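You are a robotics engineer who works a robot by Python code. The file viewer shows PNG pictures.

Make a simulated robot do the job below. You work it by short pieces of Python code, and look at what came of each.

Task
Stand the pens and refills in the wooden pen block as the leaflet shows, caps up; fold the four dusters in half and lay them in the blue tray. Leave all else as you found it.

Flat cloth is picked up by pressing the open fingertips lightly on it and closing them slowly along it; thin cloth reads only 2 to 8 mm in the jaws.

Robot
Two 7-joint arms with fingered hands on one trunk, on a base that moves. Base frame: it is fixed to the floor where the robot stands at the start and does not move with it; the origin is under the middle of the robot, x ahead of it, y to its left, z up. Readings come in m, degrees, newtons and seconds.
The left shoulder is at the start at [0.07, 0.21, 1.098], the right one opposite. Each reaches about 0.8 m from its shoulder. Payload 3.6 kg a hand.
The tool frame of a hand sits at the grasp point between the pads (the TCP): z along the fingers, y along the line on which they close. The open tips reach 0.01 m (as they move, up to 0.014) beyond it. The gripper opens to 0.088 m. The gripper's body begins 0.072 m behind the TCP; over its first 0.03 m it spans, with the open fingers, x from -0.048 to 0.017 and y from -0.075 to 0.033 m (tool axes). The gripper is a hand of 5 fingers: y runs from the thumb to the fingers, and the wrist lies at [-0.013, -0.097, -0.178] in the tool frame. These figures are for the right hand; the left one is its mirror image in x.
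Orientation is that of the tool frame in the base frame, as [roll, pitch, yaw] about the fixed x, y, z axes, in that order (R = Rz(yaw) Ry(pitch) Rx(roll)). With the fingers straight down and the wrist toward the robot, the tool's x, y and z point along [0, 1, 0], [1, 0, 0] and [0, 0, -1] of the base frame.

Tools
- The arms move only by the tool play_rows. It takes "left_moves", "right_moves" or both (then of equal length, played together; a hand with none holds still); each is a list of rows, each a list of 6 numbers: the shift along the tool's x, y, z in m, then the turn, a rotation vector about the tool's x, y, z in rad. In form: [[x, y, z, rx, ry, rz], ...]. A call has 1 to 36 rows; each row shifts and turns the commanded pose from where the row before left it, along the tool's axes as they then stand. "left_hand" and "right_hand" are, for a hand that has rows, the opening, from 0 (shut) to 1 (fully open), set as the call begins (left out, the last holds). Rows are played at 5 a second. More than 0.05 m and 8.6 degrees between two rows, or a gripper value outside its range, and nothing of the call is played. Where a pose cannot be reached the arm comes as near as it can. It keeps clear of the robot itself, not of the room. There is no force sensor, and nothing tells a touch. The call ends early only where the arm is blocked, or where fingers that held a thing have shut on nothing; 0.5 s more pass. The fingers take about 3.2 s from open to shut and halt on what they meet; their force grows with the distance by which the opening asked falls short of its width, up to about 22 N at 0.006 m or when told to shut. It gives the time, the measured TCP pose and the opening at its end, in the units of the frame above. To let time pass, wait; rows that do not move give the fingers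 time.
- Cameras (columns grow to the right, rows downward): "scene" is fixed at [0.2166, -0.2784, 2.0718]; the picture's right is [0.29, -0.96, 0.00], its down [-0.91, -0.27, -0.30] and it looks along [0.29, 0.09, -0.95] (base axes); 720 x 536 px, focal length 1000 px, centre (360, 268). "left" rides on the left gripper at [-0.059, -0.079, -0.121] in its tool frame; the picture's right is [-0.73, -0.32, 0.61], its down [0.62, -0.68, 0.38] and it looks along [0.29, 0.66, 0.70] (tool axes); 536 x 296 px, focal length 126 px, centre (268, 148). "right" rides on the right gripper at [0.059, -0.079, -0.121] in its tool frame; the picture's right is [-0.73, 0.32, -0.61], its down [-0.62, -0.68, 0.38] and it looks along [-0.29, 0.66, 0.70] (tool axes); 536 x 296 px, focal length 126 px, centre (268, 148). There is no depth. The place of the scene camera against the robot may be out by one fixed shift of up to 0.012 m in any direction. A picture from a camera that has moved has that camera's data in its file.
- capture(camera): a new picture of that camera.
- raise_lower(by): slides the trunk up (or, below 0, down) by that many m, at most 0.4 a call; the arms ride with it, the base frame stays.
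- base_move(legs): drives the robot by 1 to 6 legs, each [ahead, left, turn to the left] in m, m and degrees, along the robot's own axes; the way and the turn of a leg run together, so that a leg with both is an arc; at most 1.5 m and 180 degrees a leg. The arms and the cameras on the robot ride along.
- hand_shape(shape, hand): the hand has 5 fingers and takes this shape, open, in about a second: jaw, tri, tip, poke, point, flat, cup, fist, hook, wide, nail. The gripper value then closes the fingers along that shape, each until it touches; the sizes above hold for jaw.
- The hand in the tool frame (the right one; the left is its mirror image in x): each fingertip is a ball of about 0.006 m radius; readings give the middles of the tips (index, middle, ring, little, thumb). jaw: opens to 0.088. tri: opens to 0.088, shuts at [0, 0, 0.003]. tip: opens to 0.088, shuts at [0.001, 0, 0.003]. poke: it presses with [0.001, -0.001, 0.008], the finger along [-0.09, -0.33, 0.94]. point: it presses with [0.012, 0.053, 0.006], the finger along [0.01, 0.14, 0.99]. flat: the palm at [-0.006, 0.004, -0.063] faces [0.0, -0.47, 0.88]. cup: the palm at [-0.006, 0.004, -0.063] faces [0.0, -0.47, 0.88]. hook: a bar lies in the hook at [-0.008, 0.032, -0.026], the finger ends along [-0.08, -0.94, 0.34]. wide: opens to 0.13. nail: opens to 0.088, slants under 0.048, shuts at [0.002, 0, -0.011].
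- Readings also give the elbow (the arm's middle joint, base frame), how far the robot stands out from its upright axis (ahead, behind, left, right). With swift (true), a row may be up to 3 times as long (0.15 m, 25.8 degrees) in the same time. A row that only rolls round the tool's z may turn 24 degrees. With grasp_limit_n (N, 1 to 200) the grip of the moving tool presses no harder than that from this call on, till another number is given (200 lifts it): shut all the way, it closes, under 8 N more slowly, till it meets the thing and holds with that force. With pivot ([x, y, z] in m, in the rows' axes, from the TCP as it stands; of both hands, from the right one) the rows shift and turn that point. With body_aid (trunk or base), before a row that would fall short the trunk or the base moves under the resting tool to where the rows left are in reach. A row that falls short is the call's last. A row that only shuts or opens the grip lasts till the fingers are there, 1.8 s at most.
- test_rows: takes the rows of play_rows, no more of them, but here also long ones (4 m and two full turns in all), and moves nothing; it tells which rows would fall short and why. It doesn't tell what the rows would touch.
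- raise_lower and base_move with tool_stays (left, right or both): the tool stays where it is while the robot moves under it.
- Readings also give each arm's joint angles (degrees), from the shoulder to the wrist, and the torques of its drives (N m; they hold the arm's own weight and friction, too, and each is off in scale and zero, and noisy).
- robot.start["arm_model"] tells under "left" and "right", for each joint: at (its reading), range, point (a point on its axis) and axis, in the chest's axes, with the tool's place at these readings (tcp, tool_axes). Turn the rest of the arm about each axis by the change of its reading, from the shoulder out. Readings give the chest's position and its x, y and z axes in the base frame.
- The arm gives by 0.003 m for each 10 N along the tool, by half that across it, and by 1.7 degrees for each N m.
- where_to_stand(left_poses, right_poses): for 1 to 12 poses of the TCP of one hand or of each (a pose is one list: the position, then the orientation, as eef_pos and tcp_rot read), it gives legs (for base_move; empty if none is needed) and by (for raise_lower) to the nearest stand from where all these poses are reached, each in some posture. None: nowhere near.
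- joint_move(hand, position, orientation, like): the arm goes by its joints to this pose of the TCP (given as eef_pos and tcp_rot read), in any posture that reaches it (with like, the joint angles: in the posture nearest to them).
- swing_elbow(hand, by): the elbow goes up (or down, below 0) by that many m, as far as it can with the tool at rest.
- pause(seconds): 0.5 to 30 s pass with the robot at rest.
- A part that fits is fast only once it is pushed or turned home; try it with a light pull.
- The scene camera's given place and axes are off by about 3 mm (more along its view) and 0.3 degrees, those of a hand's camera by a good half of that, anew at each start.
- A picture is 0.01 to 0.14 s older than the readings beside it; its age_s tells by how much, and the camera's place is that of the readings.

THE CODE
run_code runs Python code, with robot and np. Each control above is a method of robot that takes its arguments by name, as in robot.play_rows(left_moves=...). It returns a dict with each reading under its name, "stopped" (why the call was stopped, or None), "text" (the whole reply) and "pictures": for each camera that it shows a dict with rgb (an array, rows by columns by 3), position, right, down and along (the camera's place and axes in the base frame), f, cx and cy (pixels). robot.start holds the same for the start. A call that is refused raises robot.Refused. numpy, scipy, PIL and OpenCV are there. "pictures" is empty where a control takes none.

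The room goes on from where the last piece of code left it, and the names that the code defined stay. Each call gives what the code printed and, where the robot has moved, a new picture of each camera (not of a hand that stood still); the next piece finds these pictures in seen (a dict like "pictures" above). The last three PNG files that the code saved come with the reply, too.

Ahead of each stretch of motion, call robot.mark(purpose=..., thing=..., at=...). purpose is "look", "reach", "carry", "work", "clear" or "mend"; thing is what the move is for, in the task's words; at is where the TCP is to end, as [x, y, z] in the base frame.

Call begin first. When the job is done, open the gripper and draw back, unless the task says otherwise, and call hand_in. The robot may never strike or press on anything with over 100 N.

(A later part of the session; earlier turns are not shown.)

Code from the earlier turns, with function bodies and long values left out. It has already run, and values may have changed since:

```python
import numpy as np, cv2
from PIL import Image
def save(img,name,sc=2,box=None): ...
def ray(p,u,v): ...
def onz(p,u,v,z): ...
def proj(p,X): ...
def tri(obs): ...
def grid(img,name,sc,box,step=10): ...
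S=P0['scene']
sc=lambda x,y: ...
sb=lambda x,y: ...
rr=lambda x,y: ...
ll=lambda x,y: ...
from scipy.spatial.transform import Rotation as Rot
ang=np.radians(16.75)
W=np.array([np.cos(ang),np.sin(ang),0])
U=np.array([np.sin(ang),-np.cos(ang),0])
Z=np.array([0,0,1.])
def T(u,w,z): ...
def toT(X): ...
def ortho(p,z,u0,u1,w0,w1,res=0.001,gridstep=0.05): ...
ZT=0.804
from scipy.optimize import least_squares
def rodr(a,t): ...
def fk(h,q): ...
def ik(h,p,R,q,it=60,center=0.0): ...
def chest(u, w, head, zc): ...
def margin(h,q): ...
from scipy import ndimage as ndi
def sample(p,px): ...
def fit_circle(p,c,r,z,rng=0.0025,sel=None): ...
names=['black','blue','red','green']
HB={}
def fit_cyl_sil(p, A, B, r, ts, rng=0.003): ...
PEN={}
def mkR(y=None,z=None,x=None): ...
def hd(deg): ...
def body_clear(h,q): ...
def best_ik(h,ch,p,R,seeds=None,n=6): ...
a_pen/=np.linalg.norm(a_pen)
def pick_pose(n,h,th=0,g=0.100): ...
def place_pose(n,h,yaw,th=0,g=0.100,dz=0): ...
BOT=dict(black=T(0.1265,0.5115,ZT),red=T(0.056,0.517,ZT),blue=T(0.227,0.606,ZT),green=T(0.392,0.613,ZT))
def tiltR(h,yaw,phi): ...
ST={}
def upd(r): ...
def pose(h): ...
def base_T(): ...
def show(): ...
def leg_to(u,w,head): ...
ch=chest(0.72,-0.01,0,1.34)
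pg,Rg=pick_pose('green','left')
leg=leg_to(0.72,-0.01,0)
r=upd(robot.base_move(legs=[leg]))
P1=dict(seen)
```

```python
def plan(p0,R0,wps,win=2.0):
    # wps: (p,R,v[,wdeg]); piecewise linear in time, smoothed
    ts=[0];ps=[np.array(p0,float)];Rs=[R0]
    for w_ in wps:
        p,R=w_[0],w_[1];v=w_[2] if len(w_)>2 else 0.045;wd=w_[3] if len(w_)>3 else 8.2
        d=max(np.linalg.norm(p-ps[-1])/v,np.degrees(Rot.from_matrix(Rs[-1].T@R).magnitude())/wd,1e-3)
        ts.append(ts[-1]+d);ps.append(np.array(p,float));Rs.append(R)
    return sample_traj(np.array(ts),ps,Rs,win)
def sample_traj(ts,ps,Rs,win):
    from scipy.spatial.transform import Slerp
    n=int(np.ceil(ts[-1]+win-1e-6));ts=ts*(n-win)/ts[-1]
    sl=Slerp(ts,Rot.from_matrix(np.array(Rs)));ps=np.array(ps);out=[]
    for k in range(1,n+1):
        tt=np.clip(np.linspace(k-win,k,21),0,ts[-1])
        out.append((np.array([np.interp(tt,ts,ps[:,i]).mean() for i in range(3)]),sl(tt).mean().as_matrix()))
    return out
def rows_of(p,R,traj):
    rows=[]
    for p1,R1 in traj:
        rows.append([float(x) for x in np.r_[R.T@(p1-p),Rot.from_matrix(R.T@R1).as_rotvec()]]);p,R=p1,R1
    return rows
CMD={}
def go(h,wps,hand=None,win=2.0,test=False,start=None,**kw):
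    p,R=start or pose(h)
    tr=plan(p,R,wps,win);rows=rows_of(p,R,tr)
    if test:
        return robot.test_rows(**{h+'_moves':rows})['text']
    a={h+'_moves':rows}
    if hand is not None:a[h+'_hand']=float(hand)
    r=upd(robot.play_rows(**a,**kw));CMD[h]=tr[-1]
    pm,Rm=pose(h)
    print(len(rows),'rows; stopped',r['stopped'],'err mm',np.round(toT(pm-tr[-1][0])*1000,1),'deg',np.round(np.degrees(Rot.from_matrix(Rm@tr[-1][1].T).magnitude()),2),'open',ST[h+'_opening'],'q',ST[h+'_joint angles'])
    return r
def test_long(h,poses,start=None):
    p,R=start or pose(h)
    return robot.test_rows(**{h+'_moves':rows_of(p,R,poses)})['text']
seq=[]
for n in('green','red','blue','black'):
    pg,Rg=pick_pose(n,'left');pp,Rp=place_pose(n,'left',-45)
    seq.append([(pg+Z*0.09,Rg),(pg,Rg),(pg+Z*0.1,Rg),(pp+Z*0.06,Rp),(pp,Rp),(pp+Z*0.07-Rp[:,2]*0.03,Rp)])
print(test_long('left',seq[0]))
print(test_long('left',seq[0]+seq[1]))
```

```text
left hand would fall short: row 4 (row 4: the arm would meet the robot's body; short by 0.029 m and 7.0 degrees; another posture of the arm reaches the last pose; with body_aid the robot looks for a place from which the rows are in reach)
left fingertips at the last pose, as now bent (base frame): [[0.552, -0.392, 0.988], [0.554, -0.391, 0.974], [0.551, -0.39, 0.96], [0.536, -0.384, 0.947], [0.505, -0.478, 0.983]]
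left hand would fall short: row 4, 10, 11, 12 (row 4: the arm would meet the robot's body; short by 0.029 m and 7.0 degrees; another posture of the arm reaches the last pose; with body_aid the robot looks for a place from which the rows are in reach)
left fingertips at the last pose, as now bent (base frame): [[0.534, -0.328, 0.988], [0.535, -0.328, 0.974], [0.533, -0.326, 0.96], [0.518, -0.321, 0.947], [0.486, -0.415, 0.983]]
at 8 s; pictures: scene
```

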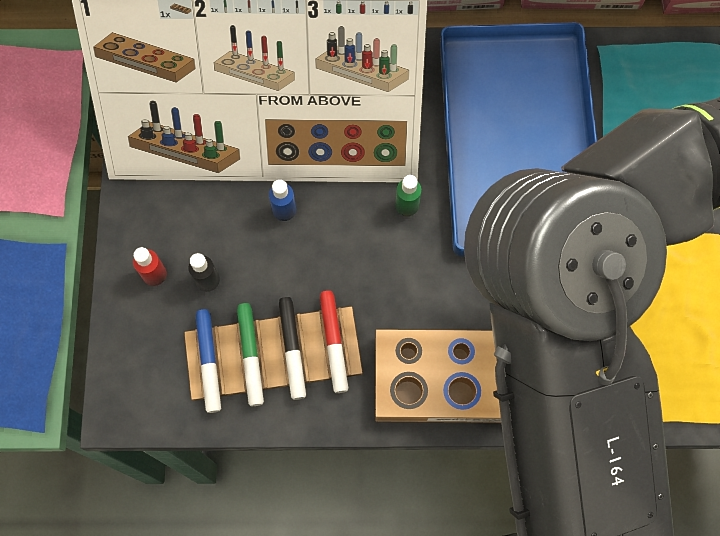

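```python
def chest_now(): return np.array(ST['chest position']),Rot.from_matrix(np.array(ST['chest axes']).T).as_matrix()
def qnow(h): return np.radians(ST[h+'_joint angles'])
def track(h,traj,q,ch=None,center=0.05,verbose=True):
    cp,cR=ch or chest_now();qs=[];worst=99;we=0;bc=9
    for p,R in traj:
        q,e=ik(h,cR.T@(p-cp),cR.T@R,q,it=25,center=center);qs.append(q)
        worst=min(worst,margin(h,q).min());we=max(we,e);bc=min(bc,body_clear(h,q))
    qs=np.array(qs)
    if verbose: print('   end q',np.round(np.degrees(q)),'min margin',round(worst),'err',round(we,4),'body',round(bc,3),'max step',np.round(np.degrees(np.abs(np.diff(qs,axis=0)).max())) if len(qs)>1 else 0)
    return qs
short=lambda t:t.split('\n')[0]
pg,Rg=pick_pose('green','left')
for yaw in(-45,-30,-15):
  for up in(0.06,0.12):
    pp,Rp=place_pose('green','left',yaw)
    print(yaw,up,short(test_long('left',[(pg+Z*0.09,Rg),(pg,Rg),(pg+Z*0.1,Rg),(pp+Z*up,Rp),(pp,Rp)])))
for name,q0 in (('now',qnow('left')),('nat',np.radians([37,7,69,43,-71,-48,67])),('nat2',np.radians([37,7,69,43,109,48,-113]))):
    print(name);q=q0
    if name=='now': q=track('left',plan(*pose('left'),[(pg+Z*0.09,Rg),(pg,Rg)]),q)[-1]
    else: q=track('left',[(pg,Rg)]*3,q)[-1]
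    cur=(pg,Rg)
    for n,n2 in(('green','red'),('red','blue'),('blue','black'),('black','black')):
        pp,Rp=place_pose(n,'left',-40)
        q=track('left',plan(*cur,[(cur[0]+Z*0.1,cur[1]),(pp+Z*0.06,Rp),(pp,Rp)]),q)[-1]
        cur=pick_pose(n2,'left')
        q=track('left',plan(pp,Rp,[(pp+Z*0.08,Rp),(cur[0]+Z*0.1,cur[1]),cur]),q)[-1]
```

```text
-45 0.06 left hand would fall short: row 4 (row 4: the arm would meet the robot's body; short by 0.029 m and 7.0 degrees; another posture of the arm reaches the last pose; with body_aid the robot looks for a place from which the rows are in reach)
-45 0.12 every row is in reach
-30 0.06 left hand would fall short: row 4, 5 (row 4: joint 7 at its end (1 is at the shoulder); short by 0.048 m and 11.0 degrees; another posture of the arm reaches the last pose; with body_aid the robot looks for a place from which the rows are in reach)
-30 0.12 left hand would fall short: row 4, 5 (row 4: joint 7 at its end (1 is at the shoulder); short by 0.019 m and 4.0 degrees; another posture of the arm reaches the last pose; with body_aid the robot looks for a place from which the rows are in reach)
-15 0.06 left hand would fall short: row 4, 5 (row 4: joint 6, 7 at its end (1 is at the shoulder); short by 0.247 m and 55.0 degrees; another posture of the arm reaches the last pose; with body_aid the robot looks for a place from which the rows are in reach)
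-15 0.12 left hand would fall short: row 4, 5 (row 4: joint 6, 7 at its end (1 is at the shoulder); short by 0.262 m and 56.0 degrees; another posture of the arm reaches the last pose; with body_aid the robot looks for a place from which the rows are in reach)
now
   end q [ 52.  50. -97.  54.  50. -63. 128.] min margin 0 err 0.0 body 0.148 max step 10.0
   end q [-26. -11.   4.  91. -27.  27. 106.] min margin 6 err 0.0 body -0.011 max step 25.0
   end q [ 28. -10.  46.  64. -63. -65.  74.] min margin 3 err 0.0 body 0.0 max step 17.0
   end q [-26.  10.  -6.  91.  15.  26.  83.] min margin 3 err 0.0 body -0.012 max step 13.0
   end q [ 31.  46. -48.  43.  26. -65. 107.] min margin 1 err 0.0 body 0.076 max step 22.0
   end q [-25.  10.   5.  88.  -8.  27. 109.] min margin 4 err 0.0 body 0.093 max step 28.0
   end q [ 29.  -4.  50.  61. -60. -62.  70.] min margin 3 err 0.0 body 0.042 max step 18.0
   end q [-15.  -4.  37.  83. 118. -46. -31.] min margin 5 err 0.0 body 0.007 max step 39.0
   end q [ 29.  -4.  50.  61. -60. -62.  70.] min margin 3 err 0.0 body 0.048 max step 33.0
nat
   end q [ 37.  -0.  67.  54. -70. -52.  64.] min margin 23 err 0.0 body 0.099 max step 0.0
   end q [-25.   2. -10.  91.  15.  26.  74.] min margin 4 err 0.0 body -0.013 max step 19.0
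   end q [ 28. -10.  47.  64. -63. -65.  74.] min margin 4 err 0.0 body -0.008 max step 14.0
   end q [-26.  10.  -6.  91.  15.  26.  83.] min margin 3 err 0.0 body -0.012 max step 13.0
   end q [ 31.  46. -48.  43.  26. -65. 107.] min margin 1 err 0.0 body 0.076 max step 22.0
   end q [-25.  10.   5.  88.  -8.  27. 109.] min margin 4 err 0.0 body 0.093 max step 28.0
   end q [ 29.  -4.  50.  61. -60. -62.  70.] min margin 3 err 0.0 body 0.042 max step 18.0
   end q [-15.  -4.  37.  83. 118. -46. -31.] min margin 5 err 0.0 body 0.007 max step 39.0
   end q [ 29.  -4.  50.  61. -60. -62.  70.] min margin 3 err 0.0 body 0.048 max step 33.0
nat2
   end q [  40.   -1.   72.   54.  106.   50. -117.] min margin 22 err 0.0 body 0.1 max step 1.0
   end q [-12.  28. -43.  91.  73.  47.  39.] min margin 3 err 0.0473 body -0.018 max step 59.0
   end q [  30.  -12.   52.   64.  112.   62. -107.] min margin 0 err 0.0292 body -0.002 max step 33.0
   end q [-17.  33. -34.  91.  67.  43.  49.] min margin 1 err 0.0235 body -0.015 max step 73.0
   end q [  52.   50. -101.   43.   57.  -55.  120.] min margin 0 err 0.1402 body 0.121 max step 125.0
   end q [-25.  10.   6.  88.  -8.  28. 109.] min margin 4 err 0.0 body 0.092 max step 40.0
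   end q [ 30.  -4.  52.  61. -62. -61.  70.] min margin 2 err 0.0 body 0.041 max step 17.0
   end q [-15.  -4.  37.  83. 118. -46. -31.] min margin 5 err 0.0 body 0.006 max step 40.0
   end q [ 29.  -4.  50.  61. -60. -62.  70.] min margin 3 err 0.0 body 0.048 max step 33.0
at 8 s; pictures: scene
```

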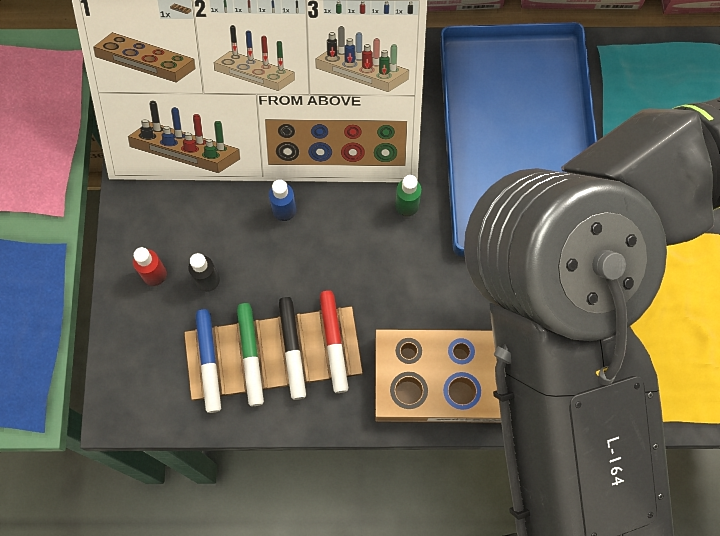

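```python
def slerp(R0,R1,t): return R0@Rot.from_rotvec(Rot.from_matrix(R0.T@R1).as_rotvec()*t).as_matrix()
def mid(n_pick,n_place,yaw,fp,fr,zm=0.99,dw=0.0):
    pg,Rg=pick_pose(n_pick,'left');pp,Rp=place_pose(n_place,'left',yaw)
    pm=pg+(pp-pg)*fp+W*dw;pm[2]=zm
    return pm,slerp(Rg,Rp,fr)
for yaw in(-50,-35):
  for fp,fr,dw in((0.15,0.6,0),(0.3,0.7,0),(0.3,0.7,0.04)):
    out=[]
    for n,n2 in(('green','red'),('red','blue'),('blue','black'),('black',None)):
        pg,Rg=pick_pose(n,'left');pp,Rp=place_pose(n,'left',yaw)
        s_=[(pg+Z*0.09,Rg),(pg,Rg),(pg+Z*0.06,Rg),mid(n,n,yaw,fp,fr,dw=dw),(pp+Z*0.05,Rp),(pp,Rp)]
        if n2:
            p2,R2=pick_pose(n2,'left');s_+=[(pp+Z*0.07,Rp),mid(n2,n,yaw,fp,fr,dw=dw),(p2+Z*0.06,R2),(p2,R2)]
        out.append(short(test_long('left',s_))[:150])
    print(yaw,fp,fr,dw);[print('    ',o) for o in out]
```

```text
-50 0.15 0.6 0
     left hand would fall short: row 4 (row 4: joint 7 at its end (1 is at the shoulder); short by 0.026 m and 13.0 degrees; another posture of the arm rea
     every row is in reach
     left hand would fall short: row 4, 5, 6, 7, 8, 9 (row 4: joint 3, 7 at its end (1 is at the shoulder); short by 0.021 m and 12.0 degrees; another post
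     left hand would fall short: row 4 (row 4: joint 7 at its end (1 is at the shoulder); short by 0.02 m and 11.0 degrees; another posture of the arm reac
-50 0.3 0.7 0
     left hand would fall short: row 4 (row 4: joint 7 at its end (1 is at the shoulder); short by 0.053 m and 23.0 degrees; another posture of the arm rea
     every row is in reach
     every row is in reach
     every row is in reach
-50 0.3 0.7 0.04
     every row is in reach
     every row is in reach
     left hand would fall short: row 4 (row 4: joint 7 at its end (1 is at the shoulder); short by 0.043 m and 20.0 degrees; another posture of the arm rea
     every row is in reach
-35 0.15 0.6 0
     left hand would fall short: row 4 (row 4: joint 7 at its end (1 is at the shoulder); short by 0.029 m and 13.0 degrees; another posture of the arm rea
     left hand would fall short: row 5 (row 5: the arm would meet the robot's body; short by 0.041 m and 8.0 degrees; another posture of the arm reaches th
     left hand would fall short: row 4 (row 4: joint 7 at its end (1 is at the shoulder); short by 0.029 m and 14.0 degrees; another posture of the arm rea
     every row is in reach
-35 0.3 0.7 0
     left hand would fall short: row 5 (row 5: the arm would meet the robot's body; short by 0.066 m and 7.0 degrees; another posture of the arm reaches th
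     every row is in reach
     left hand would fall short: row 4 (row 4: joint 7 at its end (1 is at the shoulder); short by 0.054 m and 25.0 degrees; another posture of the arm rea
     every row is in reach
-35 0.3 0.7 0.04
     left hand would fall short: row 5 (row 5: the arm would meet the robot's body; short by 0.065 m and 7.0 degrees; another posture of the arm reaches th
     left hand would fall short: row 5 (row 5: the arm would meet the robot's body; short by 0.043 m and 7.0 degrees; another posture of the arm reaches th
     every row is in reach
     every row is in reach
at 8 s; pictures: scene
```

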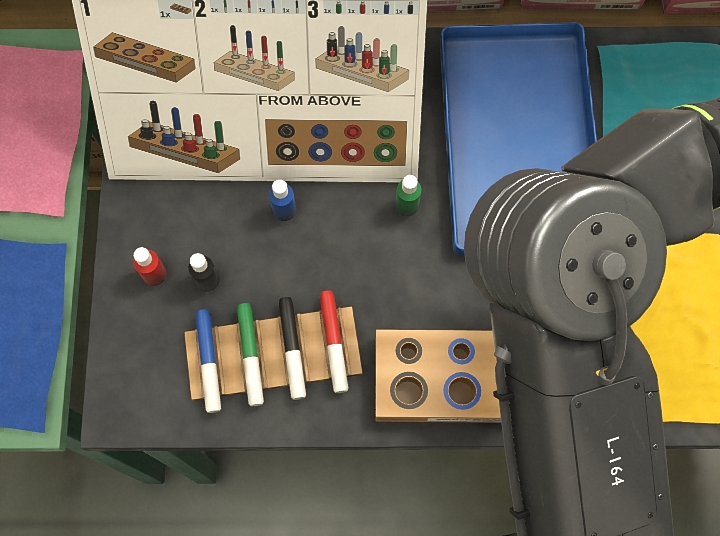

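```python
def fkw(h,q,ch=None):
    cp,cR=ch or chest_now();x,R,P,AX=fk(h,q);return cp+cR@x,cR@R,cp+P@cR.T
def ikw(h,p,R,qdeg,center=0.0,ch=None):
    cp,cR=ch or chest_now();q,e=ik(h,cR.T@(p-cp),cR.T@R,np.radians(qdeg),it=80,center=center);return q,e
pg,Rg=pick_pose('green','left')
qh,e=ikw('left',pg+Z*0.07,Rg,[40,10,55,55,-60,-55,70]);print(np.degrees(qh),e)
q0=qnow('left')
for t in np.linspace(0,1,11):
    q=q0+(qh-q0)*t;x,R,P=fkw('left',q);print(round(t,1),toT(x),'wrist',toT(P[5]),'elbow',toT(P[3]),round(body_clear('left',q),3))
tr=plan(*pose('left'),[(pg+Z*0.15+U*0.04,Rg),(pg+Z*0.07,Rg)])
print(len(tr));print(robot.test_rows(left_moves=rows_of(*pose('left'),tr)))
```

```text
[ 33.8436  -2.3886  56.0452  71.4211 -57.9288 -66.275   53.9931] 2.980133143802731e-06
0.0 [0.7192 0.5422 1.2834] wrist [0.7072 0.4456 1.4614] elbow [0.4478 0.3154 1.4994] 0.146
0.1 [0.7926 0.5491 1.3317] wrist [0.7362 0.4298 1.4858] elbow [0.4595 0.3363 1.4657] 0.149
0.2 [0.8325 0.5601 1.3972] wrist [0.7391 0.4243 1.5155] elbow [0.4689 0.352  1.4291] 0.151
0.3 [0.8268 0.5858 1.4647] wrist [0.7162 0.4339 1.5412] elbow [0.476  0.3624 1.39  ] 0.152
0.4 [0.7723 0.6294 1.5115] wrist [0.6703 0.4588 1.5521] elbow [0.481  0.3672 1.3485] 0.152
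0.5 [0.6757 0.6831 1.515 ] wrist [0.6065 0.4938 1.5382] elbow [0.4843 0.366  1.3049] 0.149
0.6 [0.5521 0.7283 1.4607] wrist [0.5317 0.529  1.493 ] elbow [0.4865 0.3579 1.2599] 0.143
0.7 [0.4223 0.7412 1.3488] wrist [0.4538 0.5522 1.4153] elbow [0.4882 0.3422 1.2143] 0.134
0.8 [0.3072 0.7012 1.1962] wrist [0.3812 0.5507 1.3104] elbow [0.4901 0.3183 1.1696] 0.121
0.9 [0.2242 0.5986 1.0319] wrist [0.3215 0.515  1.189 ] elbow [0.493  0.2858 1.1278] 0.105
1.0 [0.1834 0.4388 0.8885] wrist [0.2811 0.4407 1.0663] elbow [0.4975 0.2452 1.091 ] 0.087
18
{'stopped': None, 'text': 'every row is in reach\nleft fingertips at the last pose, as now bent (base frame): [[0.455, -0.003, 0.887], [0.442, -0.009, 0.886], [0.43, -0.014, 0.889], [0.419, -0.022, 0.905], [0.493, -0.095, 0.888]]', 'every row is in reach': '', 'left fingertips at the last pose, as now bent (base frame)': [[0.455, -0.003, 0.887], [0.442, -0.009, 0.886], [0.43, -0.014, 0.889], [0.419, -0.022, 0.905], [0.493, -0.095, 0.888]], 'pictures': {}}
at 8 s; pictures: scene
```

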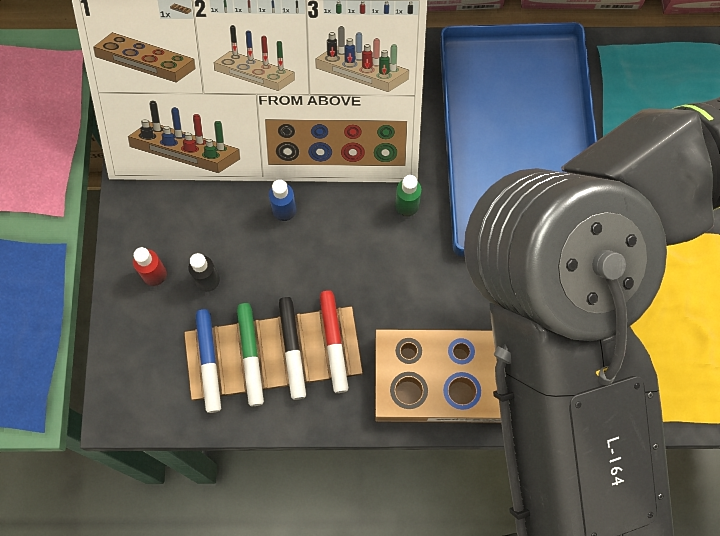

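```python
robot.mark(purpose='reach',thing='green pen',at=pg.tolist())
r=upd(robot.hand_shape(shape='tri',hand='left'));print(ST['left_fingertips'],ST['left_opening'])
r=go('left',[(pg+Z*0.13+U*0.03,Rg),(pg+Z*0.05,Rg,0.035)],hand=0.042/0.088);show();print(ST['left_fingertips'])
ps=robot.capture(camera='scene')['pictures']['scene'];pl=robot.capture(camera='left')['pictures']['left']
save(ps['rgb'],'a.png',4,(100,200,420,460));save(pl['rgb'],'b.png',3)
```

```text
[[-0.0075, 0.0493, 0.0019], [0.0075, 0.0501, 0.0032], [0.0211, -0.0064, -0.0435], [0.0311, -0.0089, -0.0462], [-0.0004, -0.0496, 0.0008]] 0.0863
19 rows; stopped None err mm [-1.  -1.  -0.6] deg 0.3 open 0.0415 q [70.8, 55.8, -121.3, 67.7, 59.4, -62.8, 134.3]
t 14.1 stopped None base [ 0.72  -0.012  0.05 ] chest z 1.337
  left [0.1824 0.4378 0.8679] [-179.8, -0.2, -154.9] open 0.0415 q [70.8, 55.8, -121.3, 67.7, 59.4, -62.8, 134.3] elbow [0.2696 0.2363 1.259 ]
  right [1.1467 0.3654 1.1824] [-179.9, -0.1, 106.8] open 0.0877 q [4.6, 142.7, -40.8, 129.3, -34.1, 3.7, 161.2] elbow [1.1313 0.0637 1.571 ]
[[-0.0072, 0.0262, 0.0041], [0.0069, 0.0273, 0.0035], [0.0216, -0.0058, -0.0464], [0.0295, -0.007, -0.0514], [0.0004, -0.0275, 0.0036]]
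at 14 s; pictures: scene, left, a.png, b.png
```

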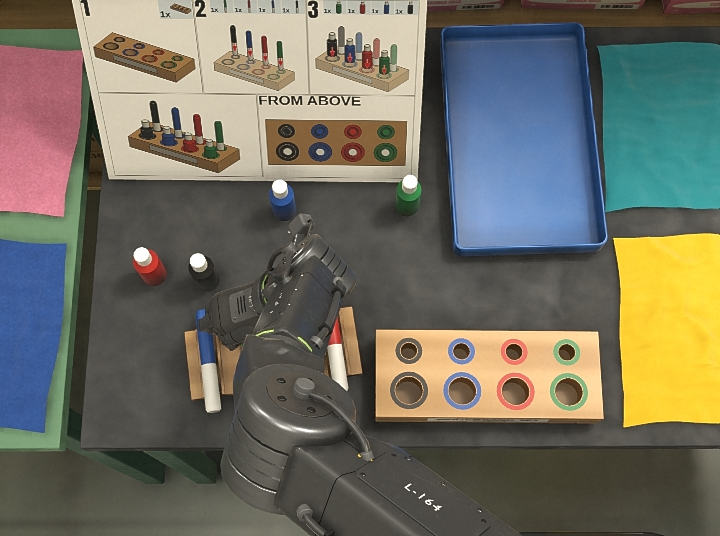

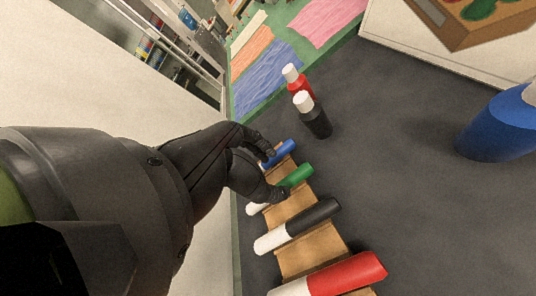

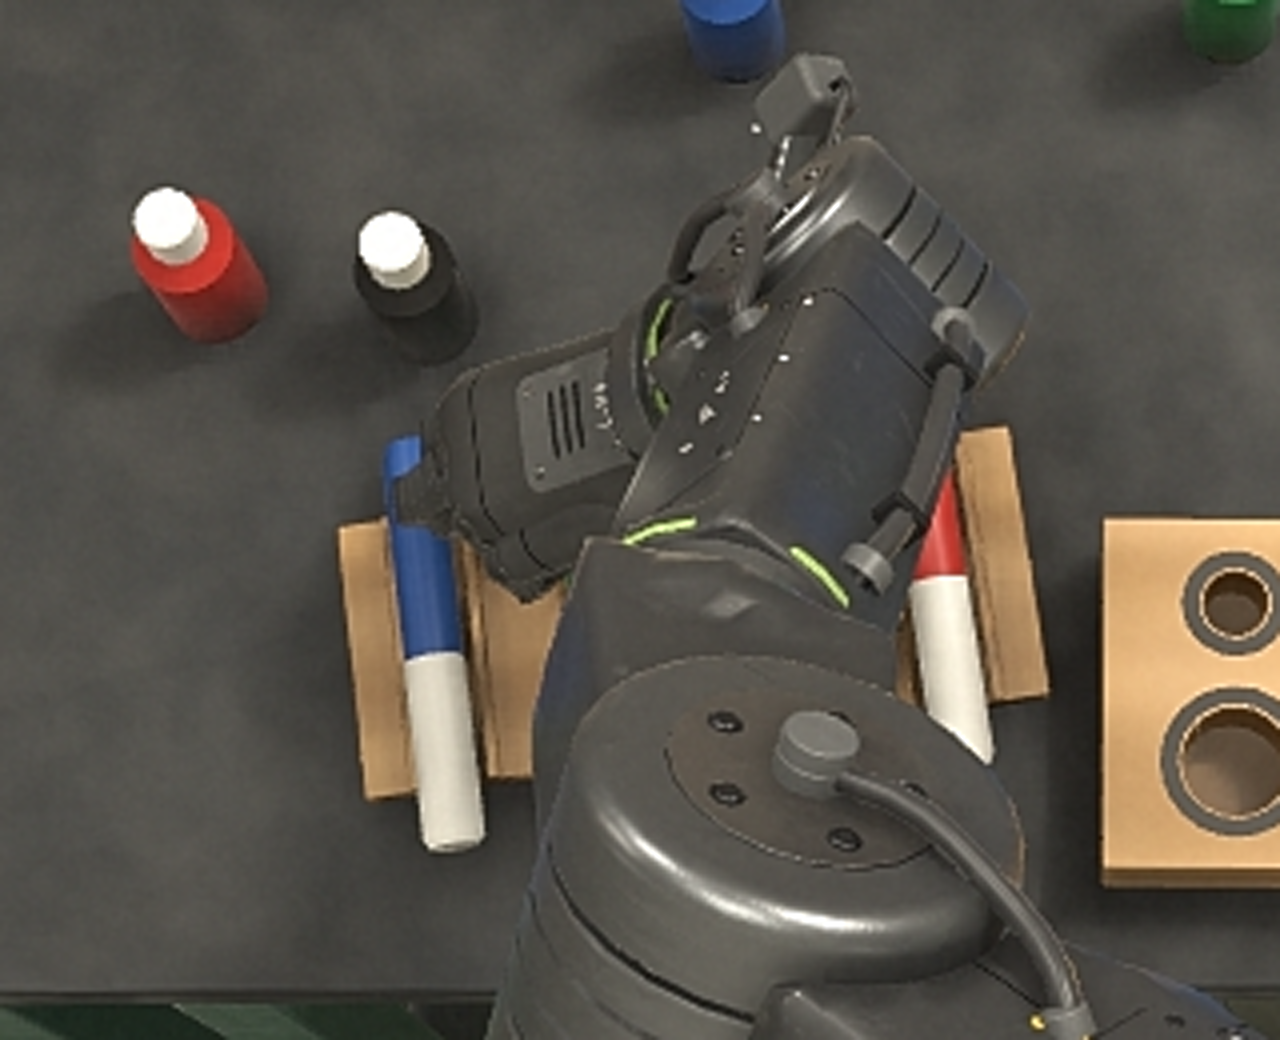

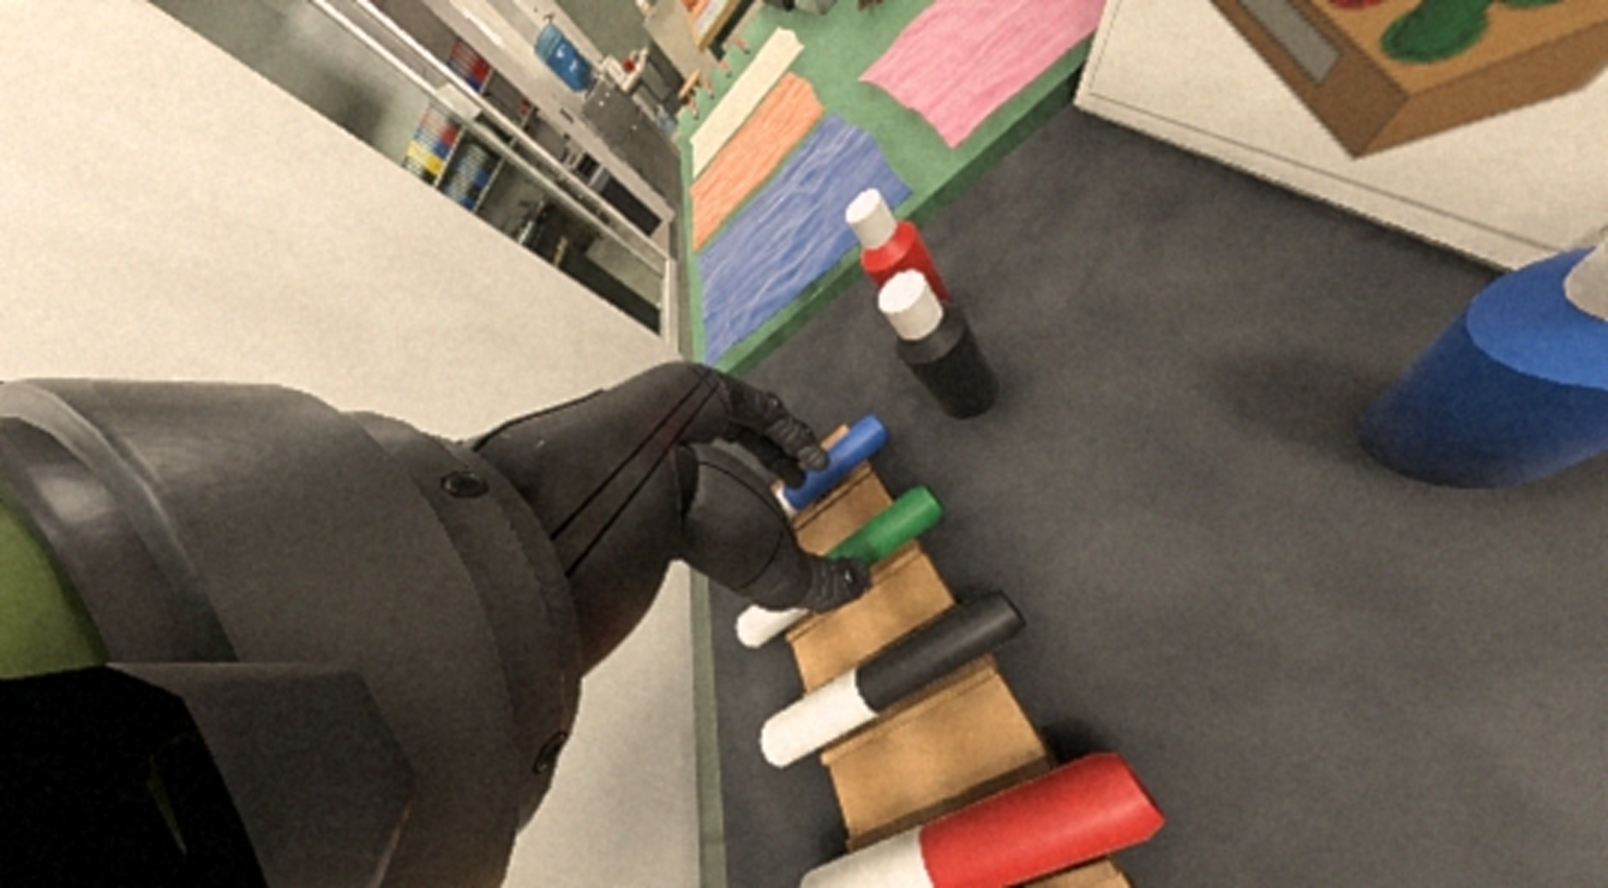

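```python
def circ(c,a,r,n=48):
    a=a/np.linalg.norm(a);e1=np.cross(a,[0.3,0.5,0.8]);e1/=np.linalg.norm(e1);e2=np.cross(a,e1);t=np.linspace(0,2*np.pi,n+1)
    return c+r*(np.cos(t)[:,None]*e1+np.sin(t)[:,None]*e2)
def cyl_lines(p,A,B,r):
    a=(B-A)/np.linalg.norm(B-A);v=p['position']-A;v=v-a*(v@a);d=np.linalg.norm(v);v/=d;n=np.cross(a,v);c=r/d;s=np.sqrt(1-c*c)
    return [np.array([A+r*(c*v+sg*s*n),B+r*(c*v+sg*s*n)]) for sg in(-1,1)]
def cyl(p,A,B,r): return cyl_lines(p,A,B,r)+[circ(A,B-A,r),circ(B,B-A,r)]
def overlay(p,curves,name,sc,box,col=(0,255,255),gamma=1.0):
    x0,y0,x1,y1=box;img=p['rgb'][y0:y1,x0:x1]
    if gamma!=1: img=(255*(img/255.)**gamma).astype(np.uint8)
    im=cv2.resize(img,None,fx=sc,fy=sc,interpolation=cv2.INTER_CUBIC).copy()
    for c in curves:
        c=np.atleast_2d(c)
        if ((c-p['position'])@p['along']).min()<0.01: continue
        q=((proj(p,c)-[x0,y0])*sc*16).astype(np.int32)
        if len(q)==1: cv2.circle(im,tuple(int(x) for x in q[0]),48,(255,0,255),-1,cv2.LINE_AA,4)
        else: cv2.polylines(im,[q],False,col,1,cv2.LINE_AA,4)
    if name: Image.fromarray(im).save(name)
    return im
def tips(h): p,R=pose(h);return [p+R@np.array(t) for t in ST[h+'_fingertips']]
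cv=[]
for n in names: cv+=cyl(pl,*PEN[n],0.0093)
for n in('black','red','blue'): cv+=cyl(pl,BOT[n],BOT[n]+Z*0.062,0.015)+cyl(pl,BOT[n]+Z*0.068,BOT[n]+Z*0.087,0.009)
overlay(pl,cv+tips('left'),'a.png',6,(220,50,420,296),gamma=0.7)
cv=[]
for n in names: cv+=cyl(ps,BOT[n],BOT[n]+Z*0.062,0.015)+cyl(ps,BOT[n]+Z*0.068,BOT[n]+Z*0.087,0.009)
overlay(ps,cv,'b.png',5,(120,160,440,300),gamma=0.7);None
```

```text
at 14 s; pictures: a.png, b.png
```

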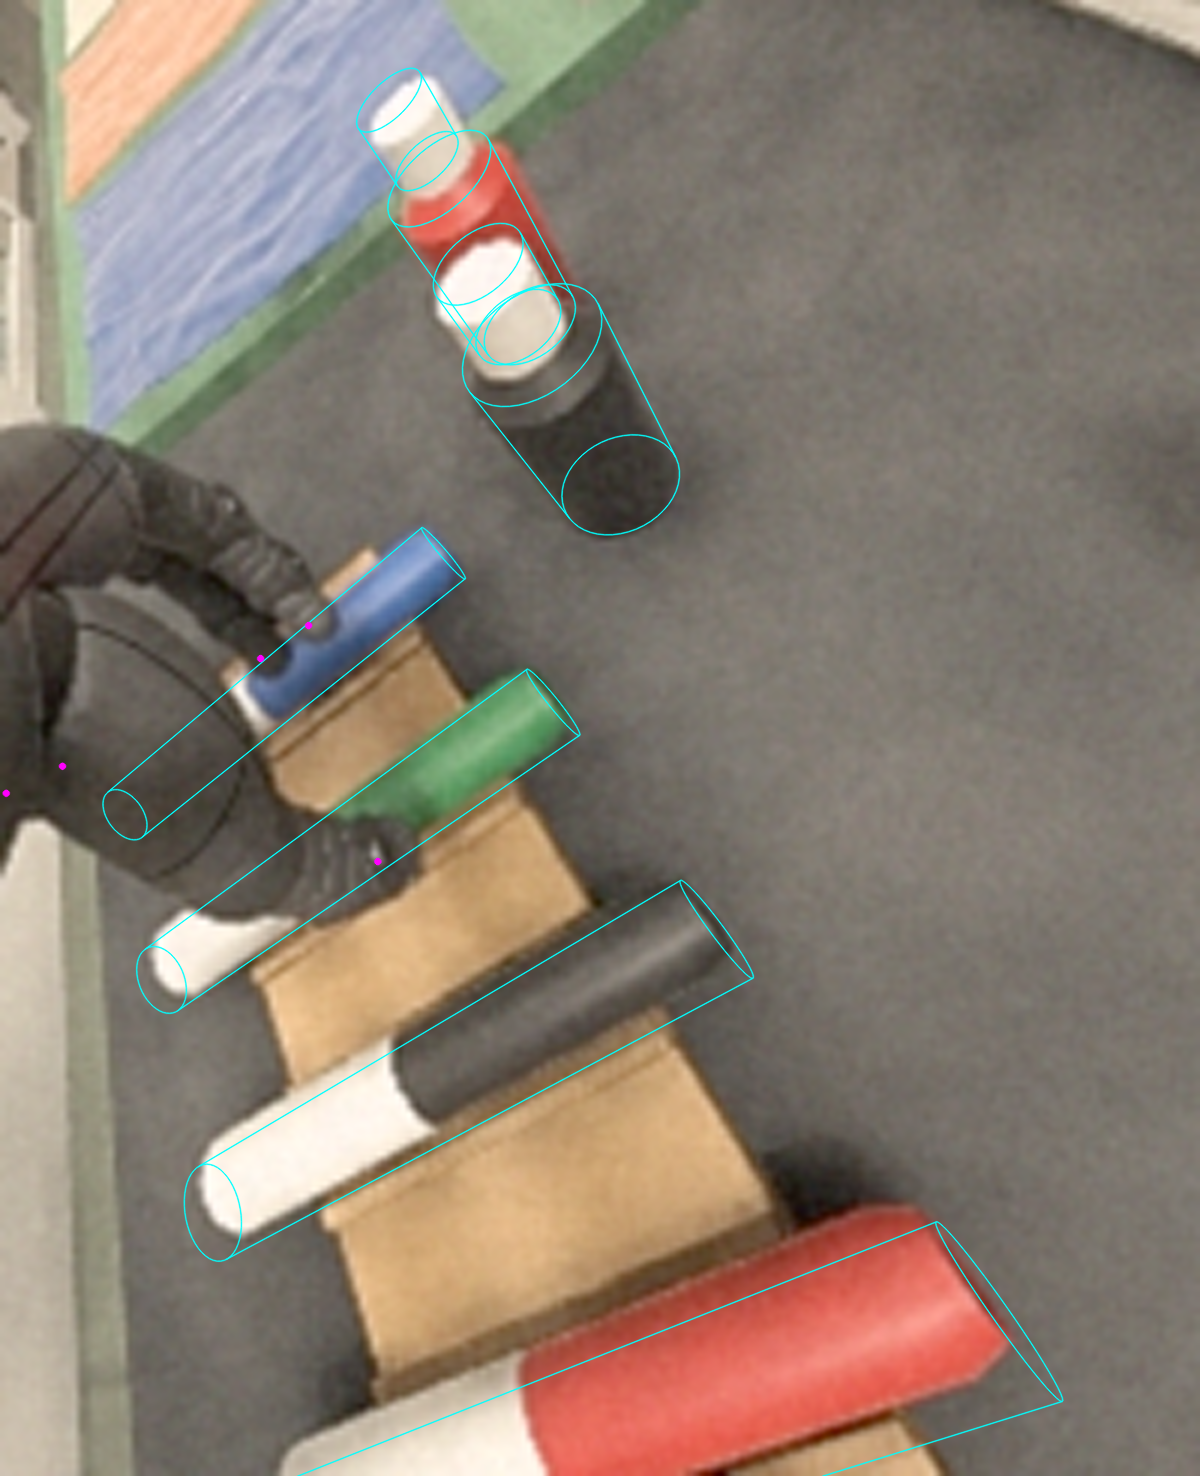

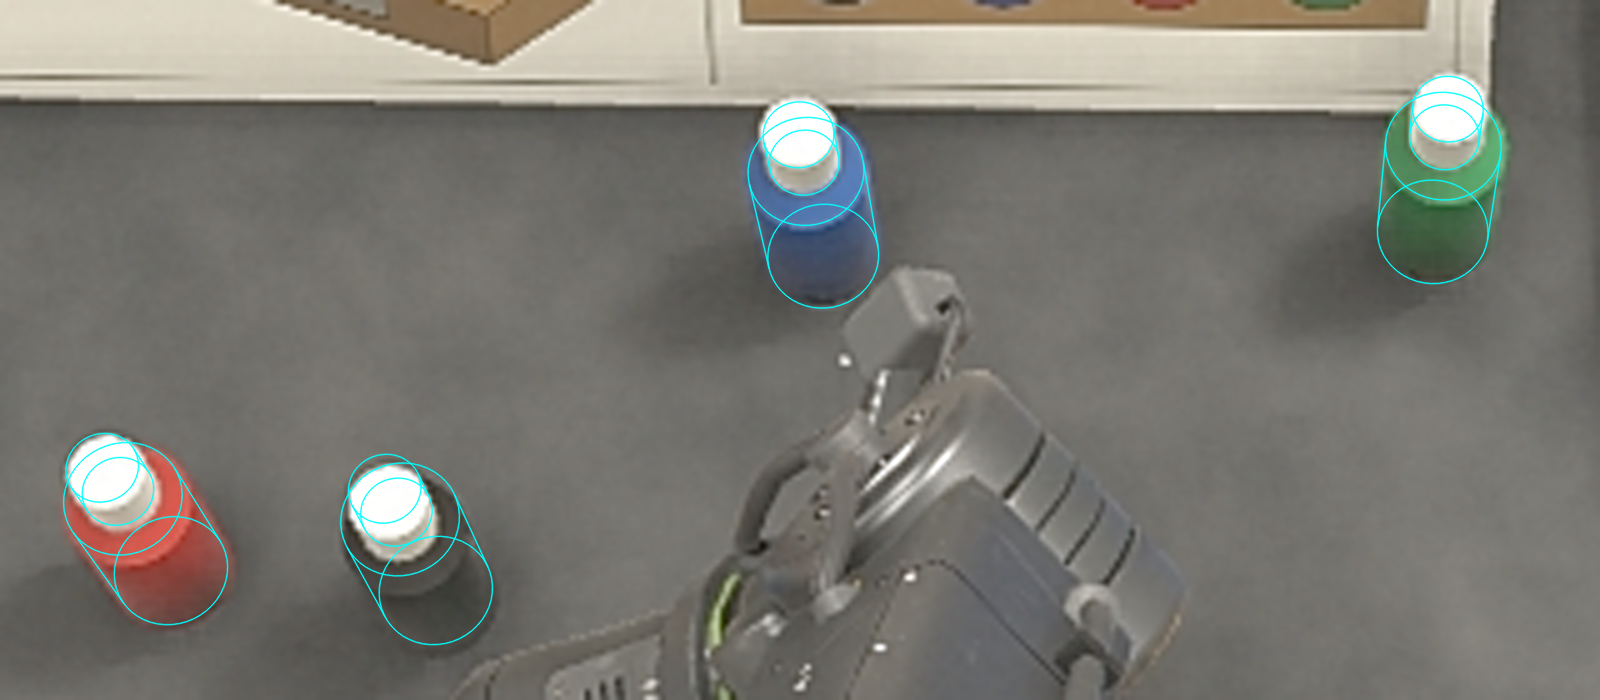

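```python
def edge_pts(p,X,N,rng=3.0,minc=12):
    # X: 3D points on predicted edge, N: 3D outward dirs. returns measured px, unit px normals, strength
    a=proj(p,X);b=proj(p,X+N*1e-4);n=b-a;n/=np.linalg.norm(n,axis=1)[:,None]
    s=np.linspace(-rng-1,rng+1,int((2*rng+2)*8)+1);t=np.c_[-n[:,1],n[:,0]]
    v=np.mean([sample(p,a[:,None]+s[None,:,None]*n[:,None]+k*t[:,None]) for k in(-.7,0,.7)],0)
    g=np.linalg.norm(ndi.gaussian_filter1d(v,4,axis=1,order=1),axis=-1)*8
    g[:,:8]=0;g[:,-8:]=0;k=g.argmax(1);st=g[np.arange(len(k)),k];ok=(st>minc)&(k>8)&(k<len(s)-9)
    return a+s[k][:,None]*n,n,ok
def sil(p,A,a,r,ts):
    v=p['position']-A;v=v-a*(v@a);d=np.linalg.norm(v);v/=d;n=np.cross(a,v);c=r/d;s=np.sqrt(1-c*c)
    X=[];N=[]
    for sg,tt in zip((-1,1),ts):
        e=c*v+sg*s*n
        for t in tt: X.append(A+a*t+r*e);N.append(e)
    return np.array(X),np.array(N)
def fit_edges(models,x0,rng=(4,2.5,1.5),prior=None,minc=12):
    # models: list of (pic, fn(x)->(X,N), weight)
    x=np.array(x0,float)
    for rg in rng:
        ms=[edge_pts(p,*f(x),rg,minc) for p,f,w in models]
        def res(x):
            o=[w*((proj(p,f(x)[0])-m)*n).sum(1)[ok] for (p,f,w),(m,n,ok) in zip(models,ms)]
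            if prior is not None:o.append(prior(x))
            return np.concatenate(o)
        s=least_squares(res,x,loss='cauchy',f_scale=0.5,x_scale=1e-3);x=s.x
    cov=np.linalg.pinv(s.jac.T@s.jac)*0.3**2
    return x,np.sqrt(np.diag(cov)),np.median(np.abs(s.fun)),[int(m[2].sum()) for m in ms]
tt=np.r_[np.linspace(0.008,0.06,12),np.linspace(0.075,0.12,10)]
def mk(p,n,hand):
    ts=tt if not hand or n in('black','red') else np.linspace(0.108,0.124,6)
    if hand and n=='red': ts=np.linspace(0.08,0.12,10)
    return (p,lambda x:sil(p,PEN[n][0]+(U*x[0]+Z*x[1] if hand else Z*x[1]*0+U*x[3]),a_pen,x[2],(ts,ts)),1)
x,sd,md,cnt=fit_edges([mk(pl,n,1) for n in names]+[mk(S,n,0) for n in names],[-0.0015,0,0.0092,0])
print(x,sd,md,cnt)
print(ST['left_eef_pos'],toT(pg))
```

```text
[-0.0035 -0.0033  0.0095  0.0001] [0.     0.0002 0.     0.    ] 0.26210823389829785 [42, 12, 20, 12, 41, 42, 38, 35]
[0.4718, -0.0485, 0.8679] [0.1834 0.4388 0.8185]
at 14 s; pictures: none, as the robot has not moved
```

```python
PL_h=pl
DP=U*-0.0025
g1=pg+DP;g1[2]=0.8185
robot.mark(purpose='reach',thing='green pen',at=g1.tolist())
r=go('left',[(g1+Z*0.012,Rg,0.025),(g1,Rg,0.01)],win=1.5);print(toT(pose('left')[0]),ST['left_fingertips'],ST['left_joint torques'])
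pl=robot.capture(camera='left')['pictures']['left'];PL_g=pl
cv=[]
for n in names: cv+=cyl(pl,PEN[n][0]+U*-0.0035-Z*0.0033,PEN[n][1]+U*-0.0035-Z*0.0033,0.0093)
overlay(pl,cv+tips('left'),'a.png',6,(200,50,420,296),gamma=0.7);None
```

```text
5 rows; stopped None err mm [-0.3  0.5  0.4] deg 0.37 open 0.0415 q [62.0, 48.5, -119.4, 54.4, 61.1, -56.5, 133.5]
[0.1806 0.4393 0.8189] [[-0.0072, 0.0262, 0.0041], [0.0069, 0.0273, 0.0035], [0.0216, -0.0058, -0.0464], [0.0295, -0.007, -0.0514], [0.0004, -0.0275, 0.0036]] [10.56, 4.32, 3.35, -1.03, -0.38, -0.22, -0.03]
at 15 s; pictures: scene, left, a.png
```

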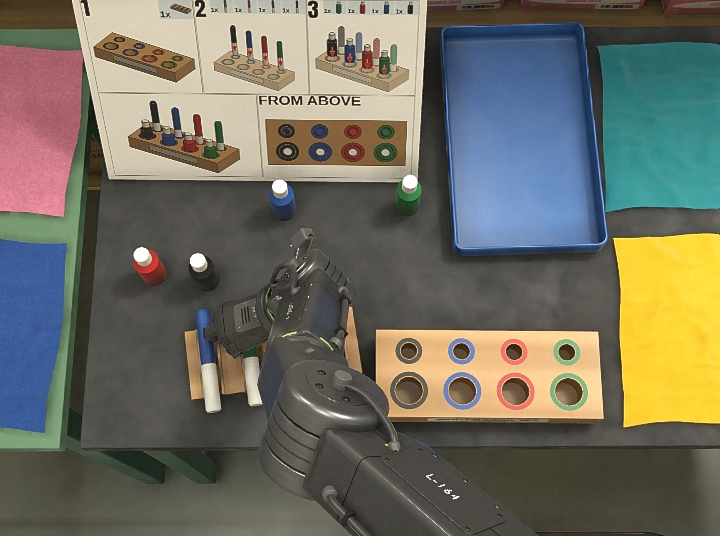

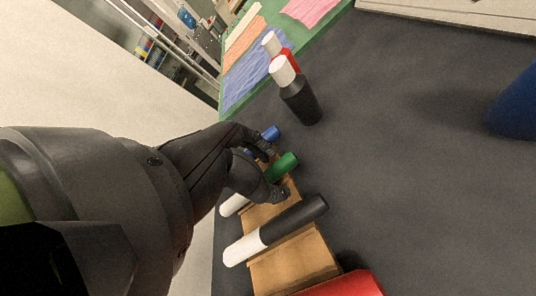

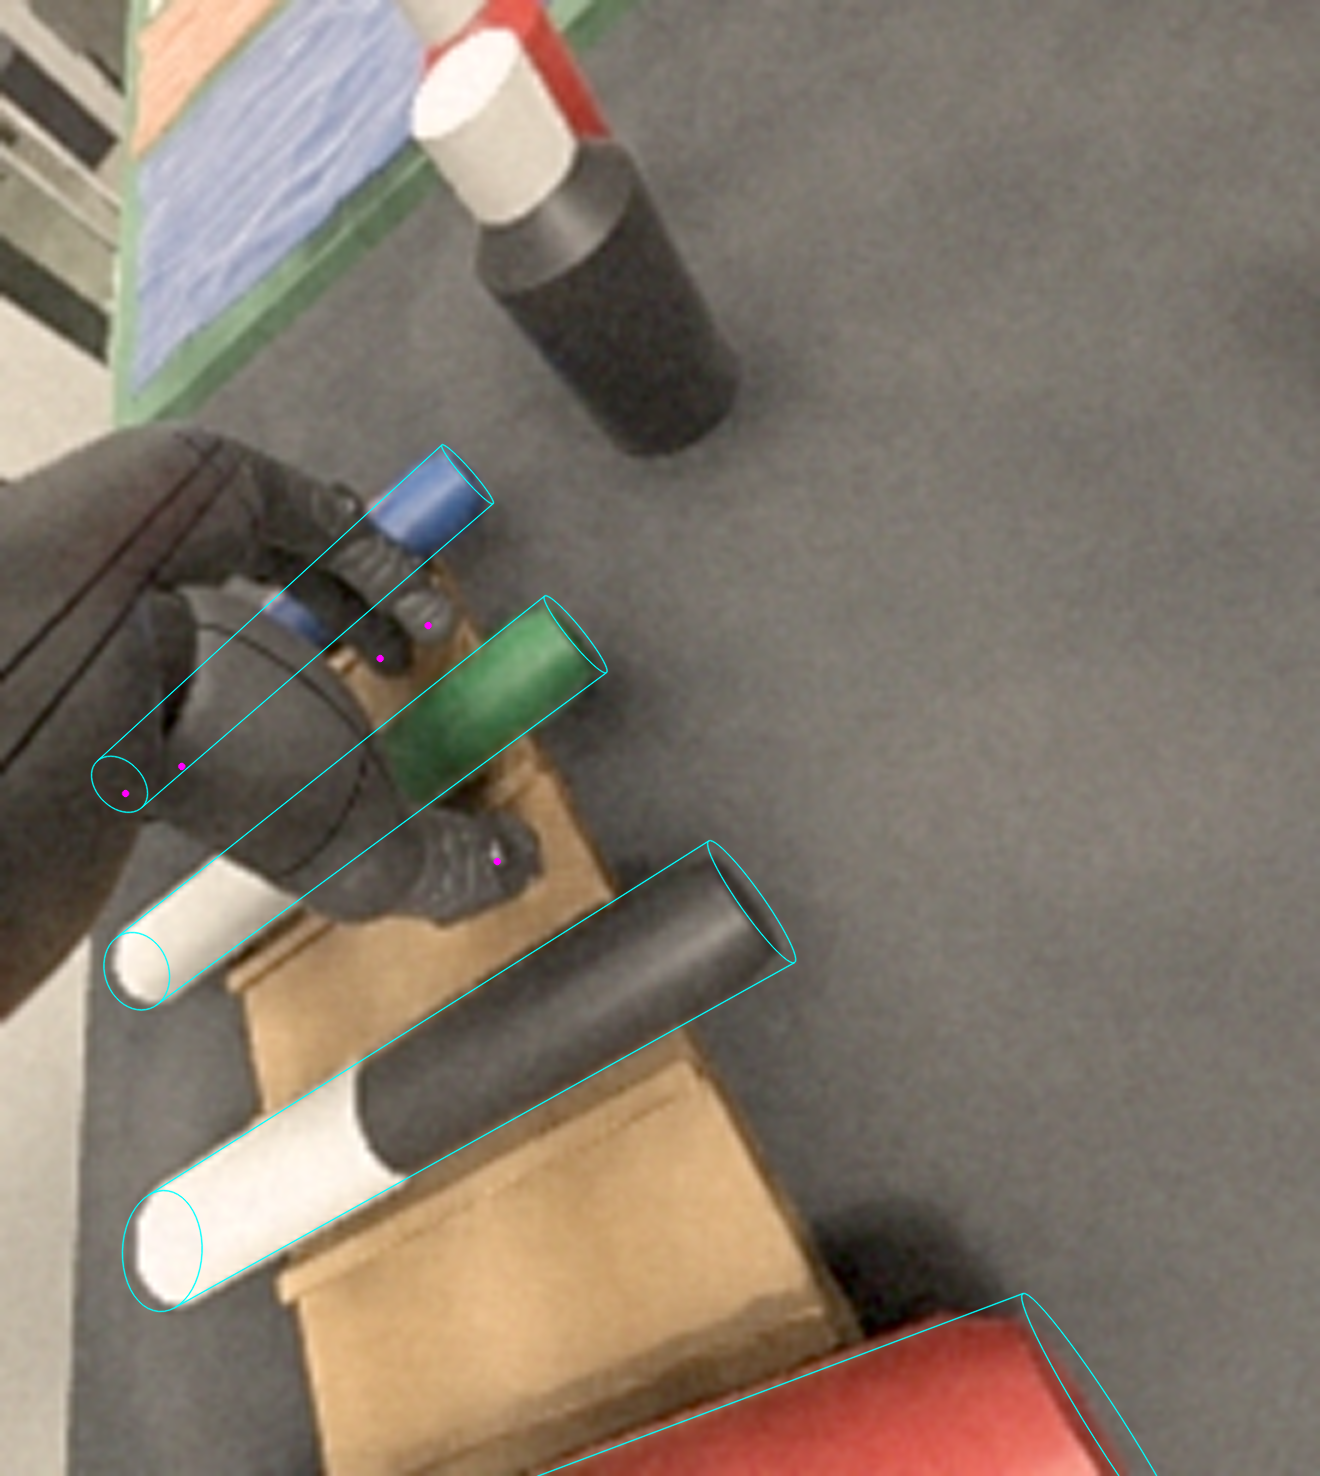

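```python
Z6=[0.0]*6
def grip(h,val,lim=None,n=1):
    a={h+'_moves':[Z6]*n,h+'_hand':float(val)}
    if lim:a['grasp_limit_n']=lim
    r=upd(robot.play_rows(**a));print('grip',r['stopped'],ST['time_s'],ST[h+'_opening'],ST[h+'_fingertips']);return r
robot.mark(purpose='reach',thing='green pen',at=g1.tolist())
grip('left',0,12)
pl=robot.capture(camera='left')['pictures']['left']
overlay(pl,cv+tips('left'),'a.png',6,(200,100,370,280),gamma=0.7)
p0,R0=pose('left');print(toT(p0))
for yaw in(-55,-45):
  for fp,fr,dw in((0.3,0.5,0.03),(0.3,0.7,0.04),(0.4,0.6,0.04),(0.5,0.6,0.0)):
    pp,Rp=place_pose('green','left',yaw)
    wps=[(p0+Z*0.045,R0,0.02),mid('green','green',yaw,fp,fr,1.0,dw),(pp+Z*0.075,Rp),(pp+Z*0.05,Rp,0.02),(pp,Rp)]
    print(yaw,fp,fr,dw,len(plan(p0,R0,wps)),short(go('left',wps,test=True))[:170])
```

```text
grip None 17.3 0.0174 [[-0.0069, 0.0123, 0.003], [0.0073, 0.0139, 0.0035], [0.0203, -0.0063, -0.0501], [0.0301, -0.007, -0.0558], [-0.0003, -0.0162, 0.0019]]
[0.1803 0.439  0.8202]
-55 0.3 0.5 0.03 20 every row is in reach
-55 0.3 0.7 0.04 23 every row is in reach
-55 0.4 0.6 0.04 20 every row is in reach
-55 0.5 0.6 0.0 20 every row is in reach
-45 0.3 0.5 0.03 20 every row is in reach
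-45 0.3 0.7 0.04 22 every row is in reach
-45 0.4 0.6 0.04 20 every row is in reach
-45 0.5 0.6 0.0 19 every row is in reach
at 17 s; pictures: scene, left, a.png
```

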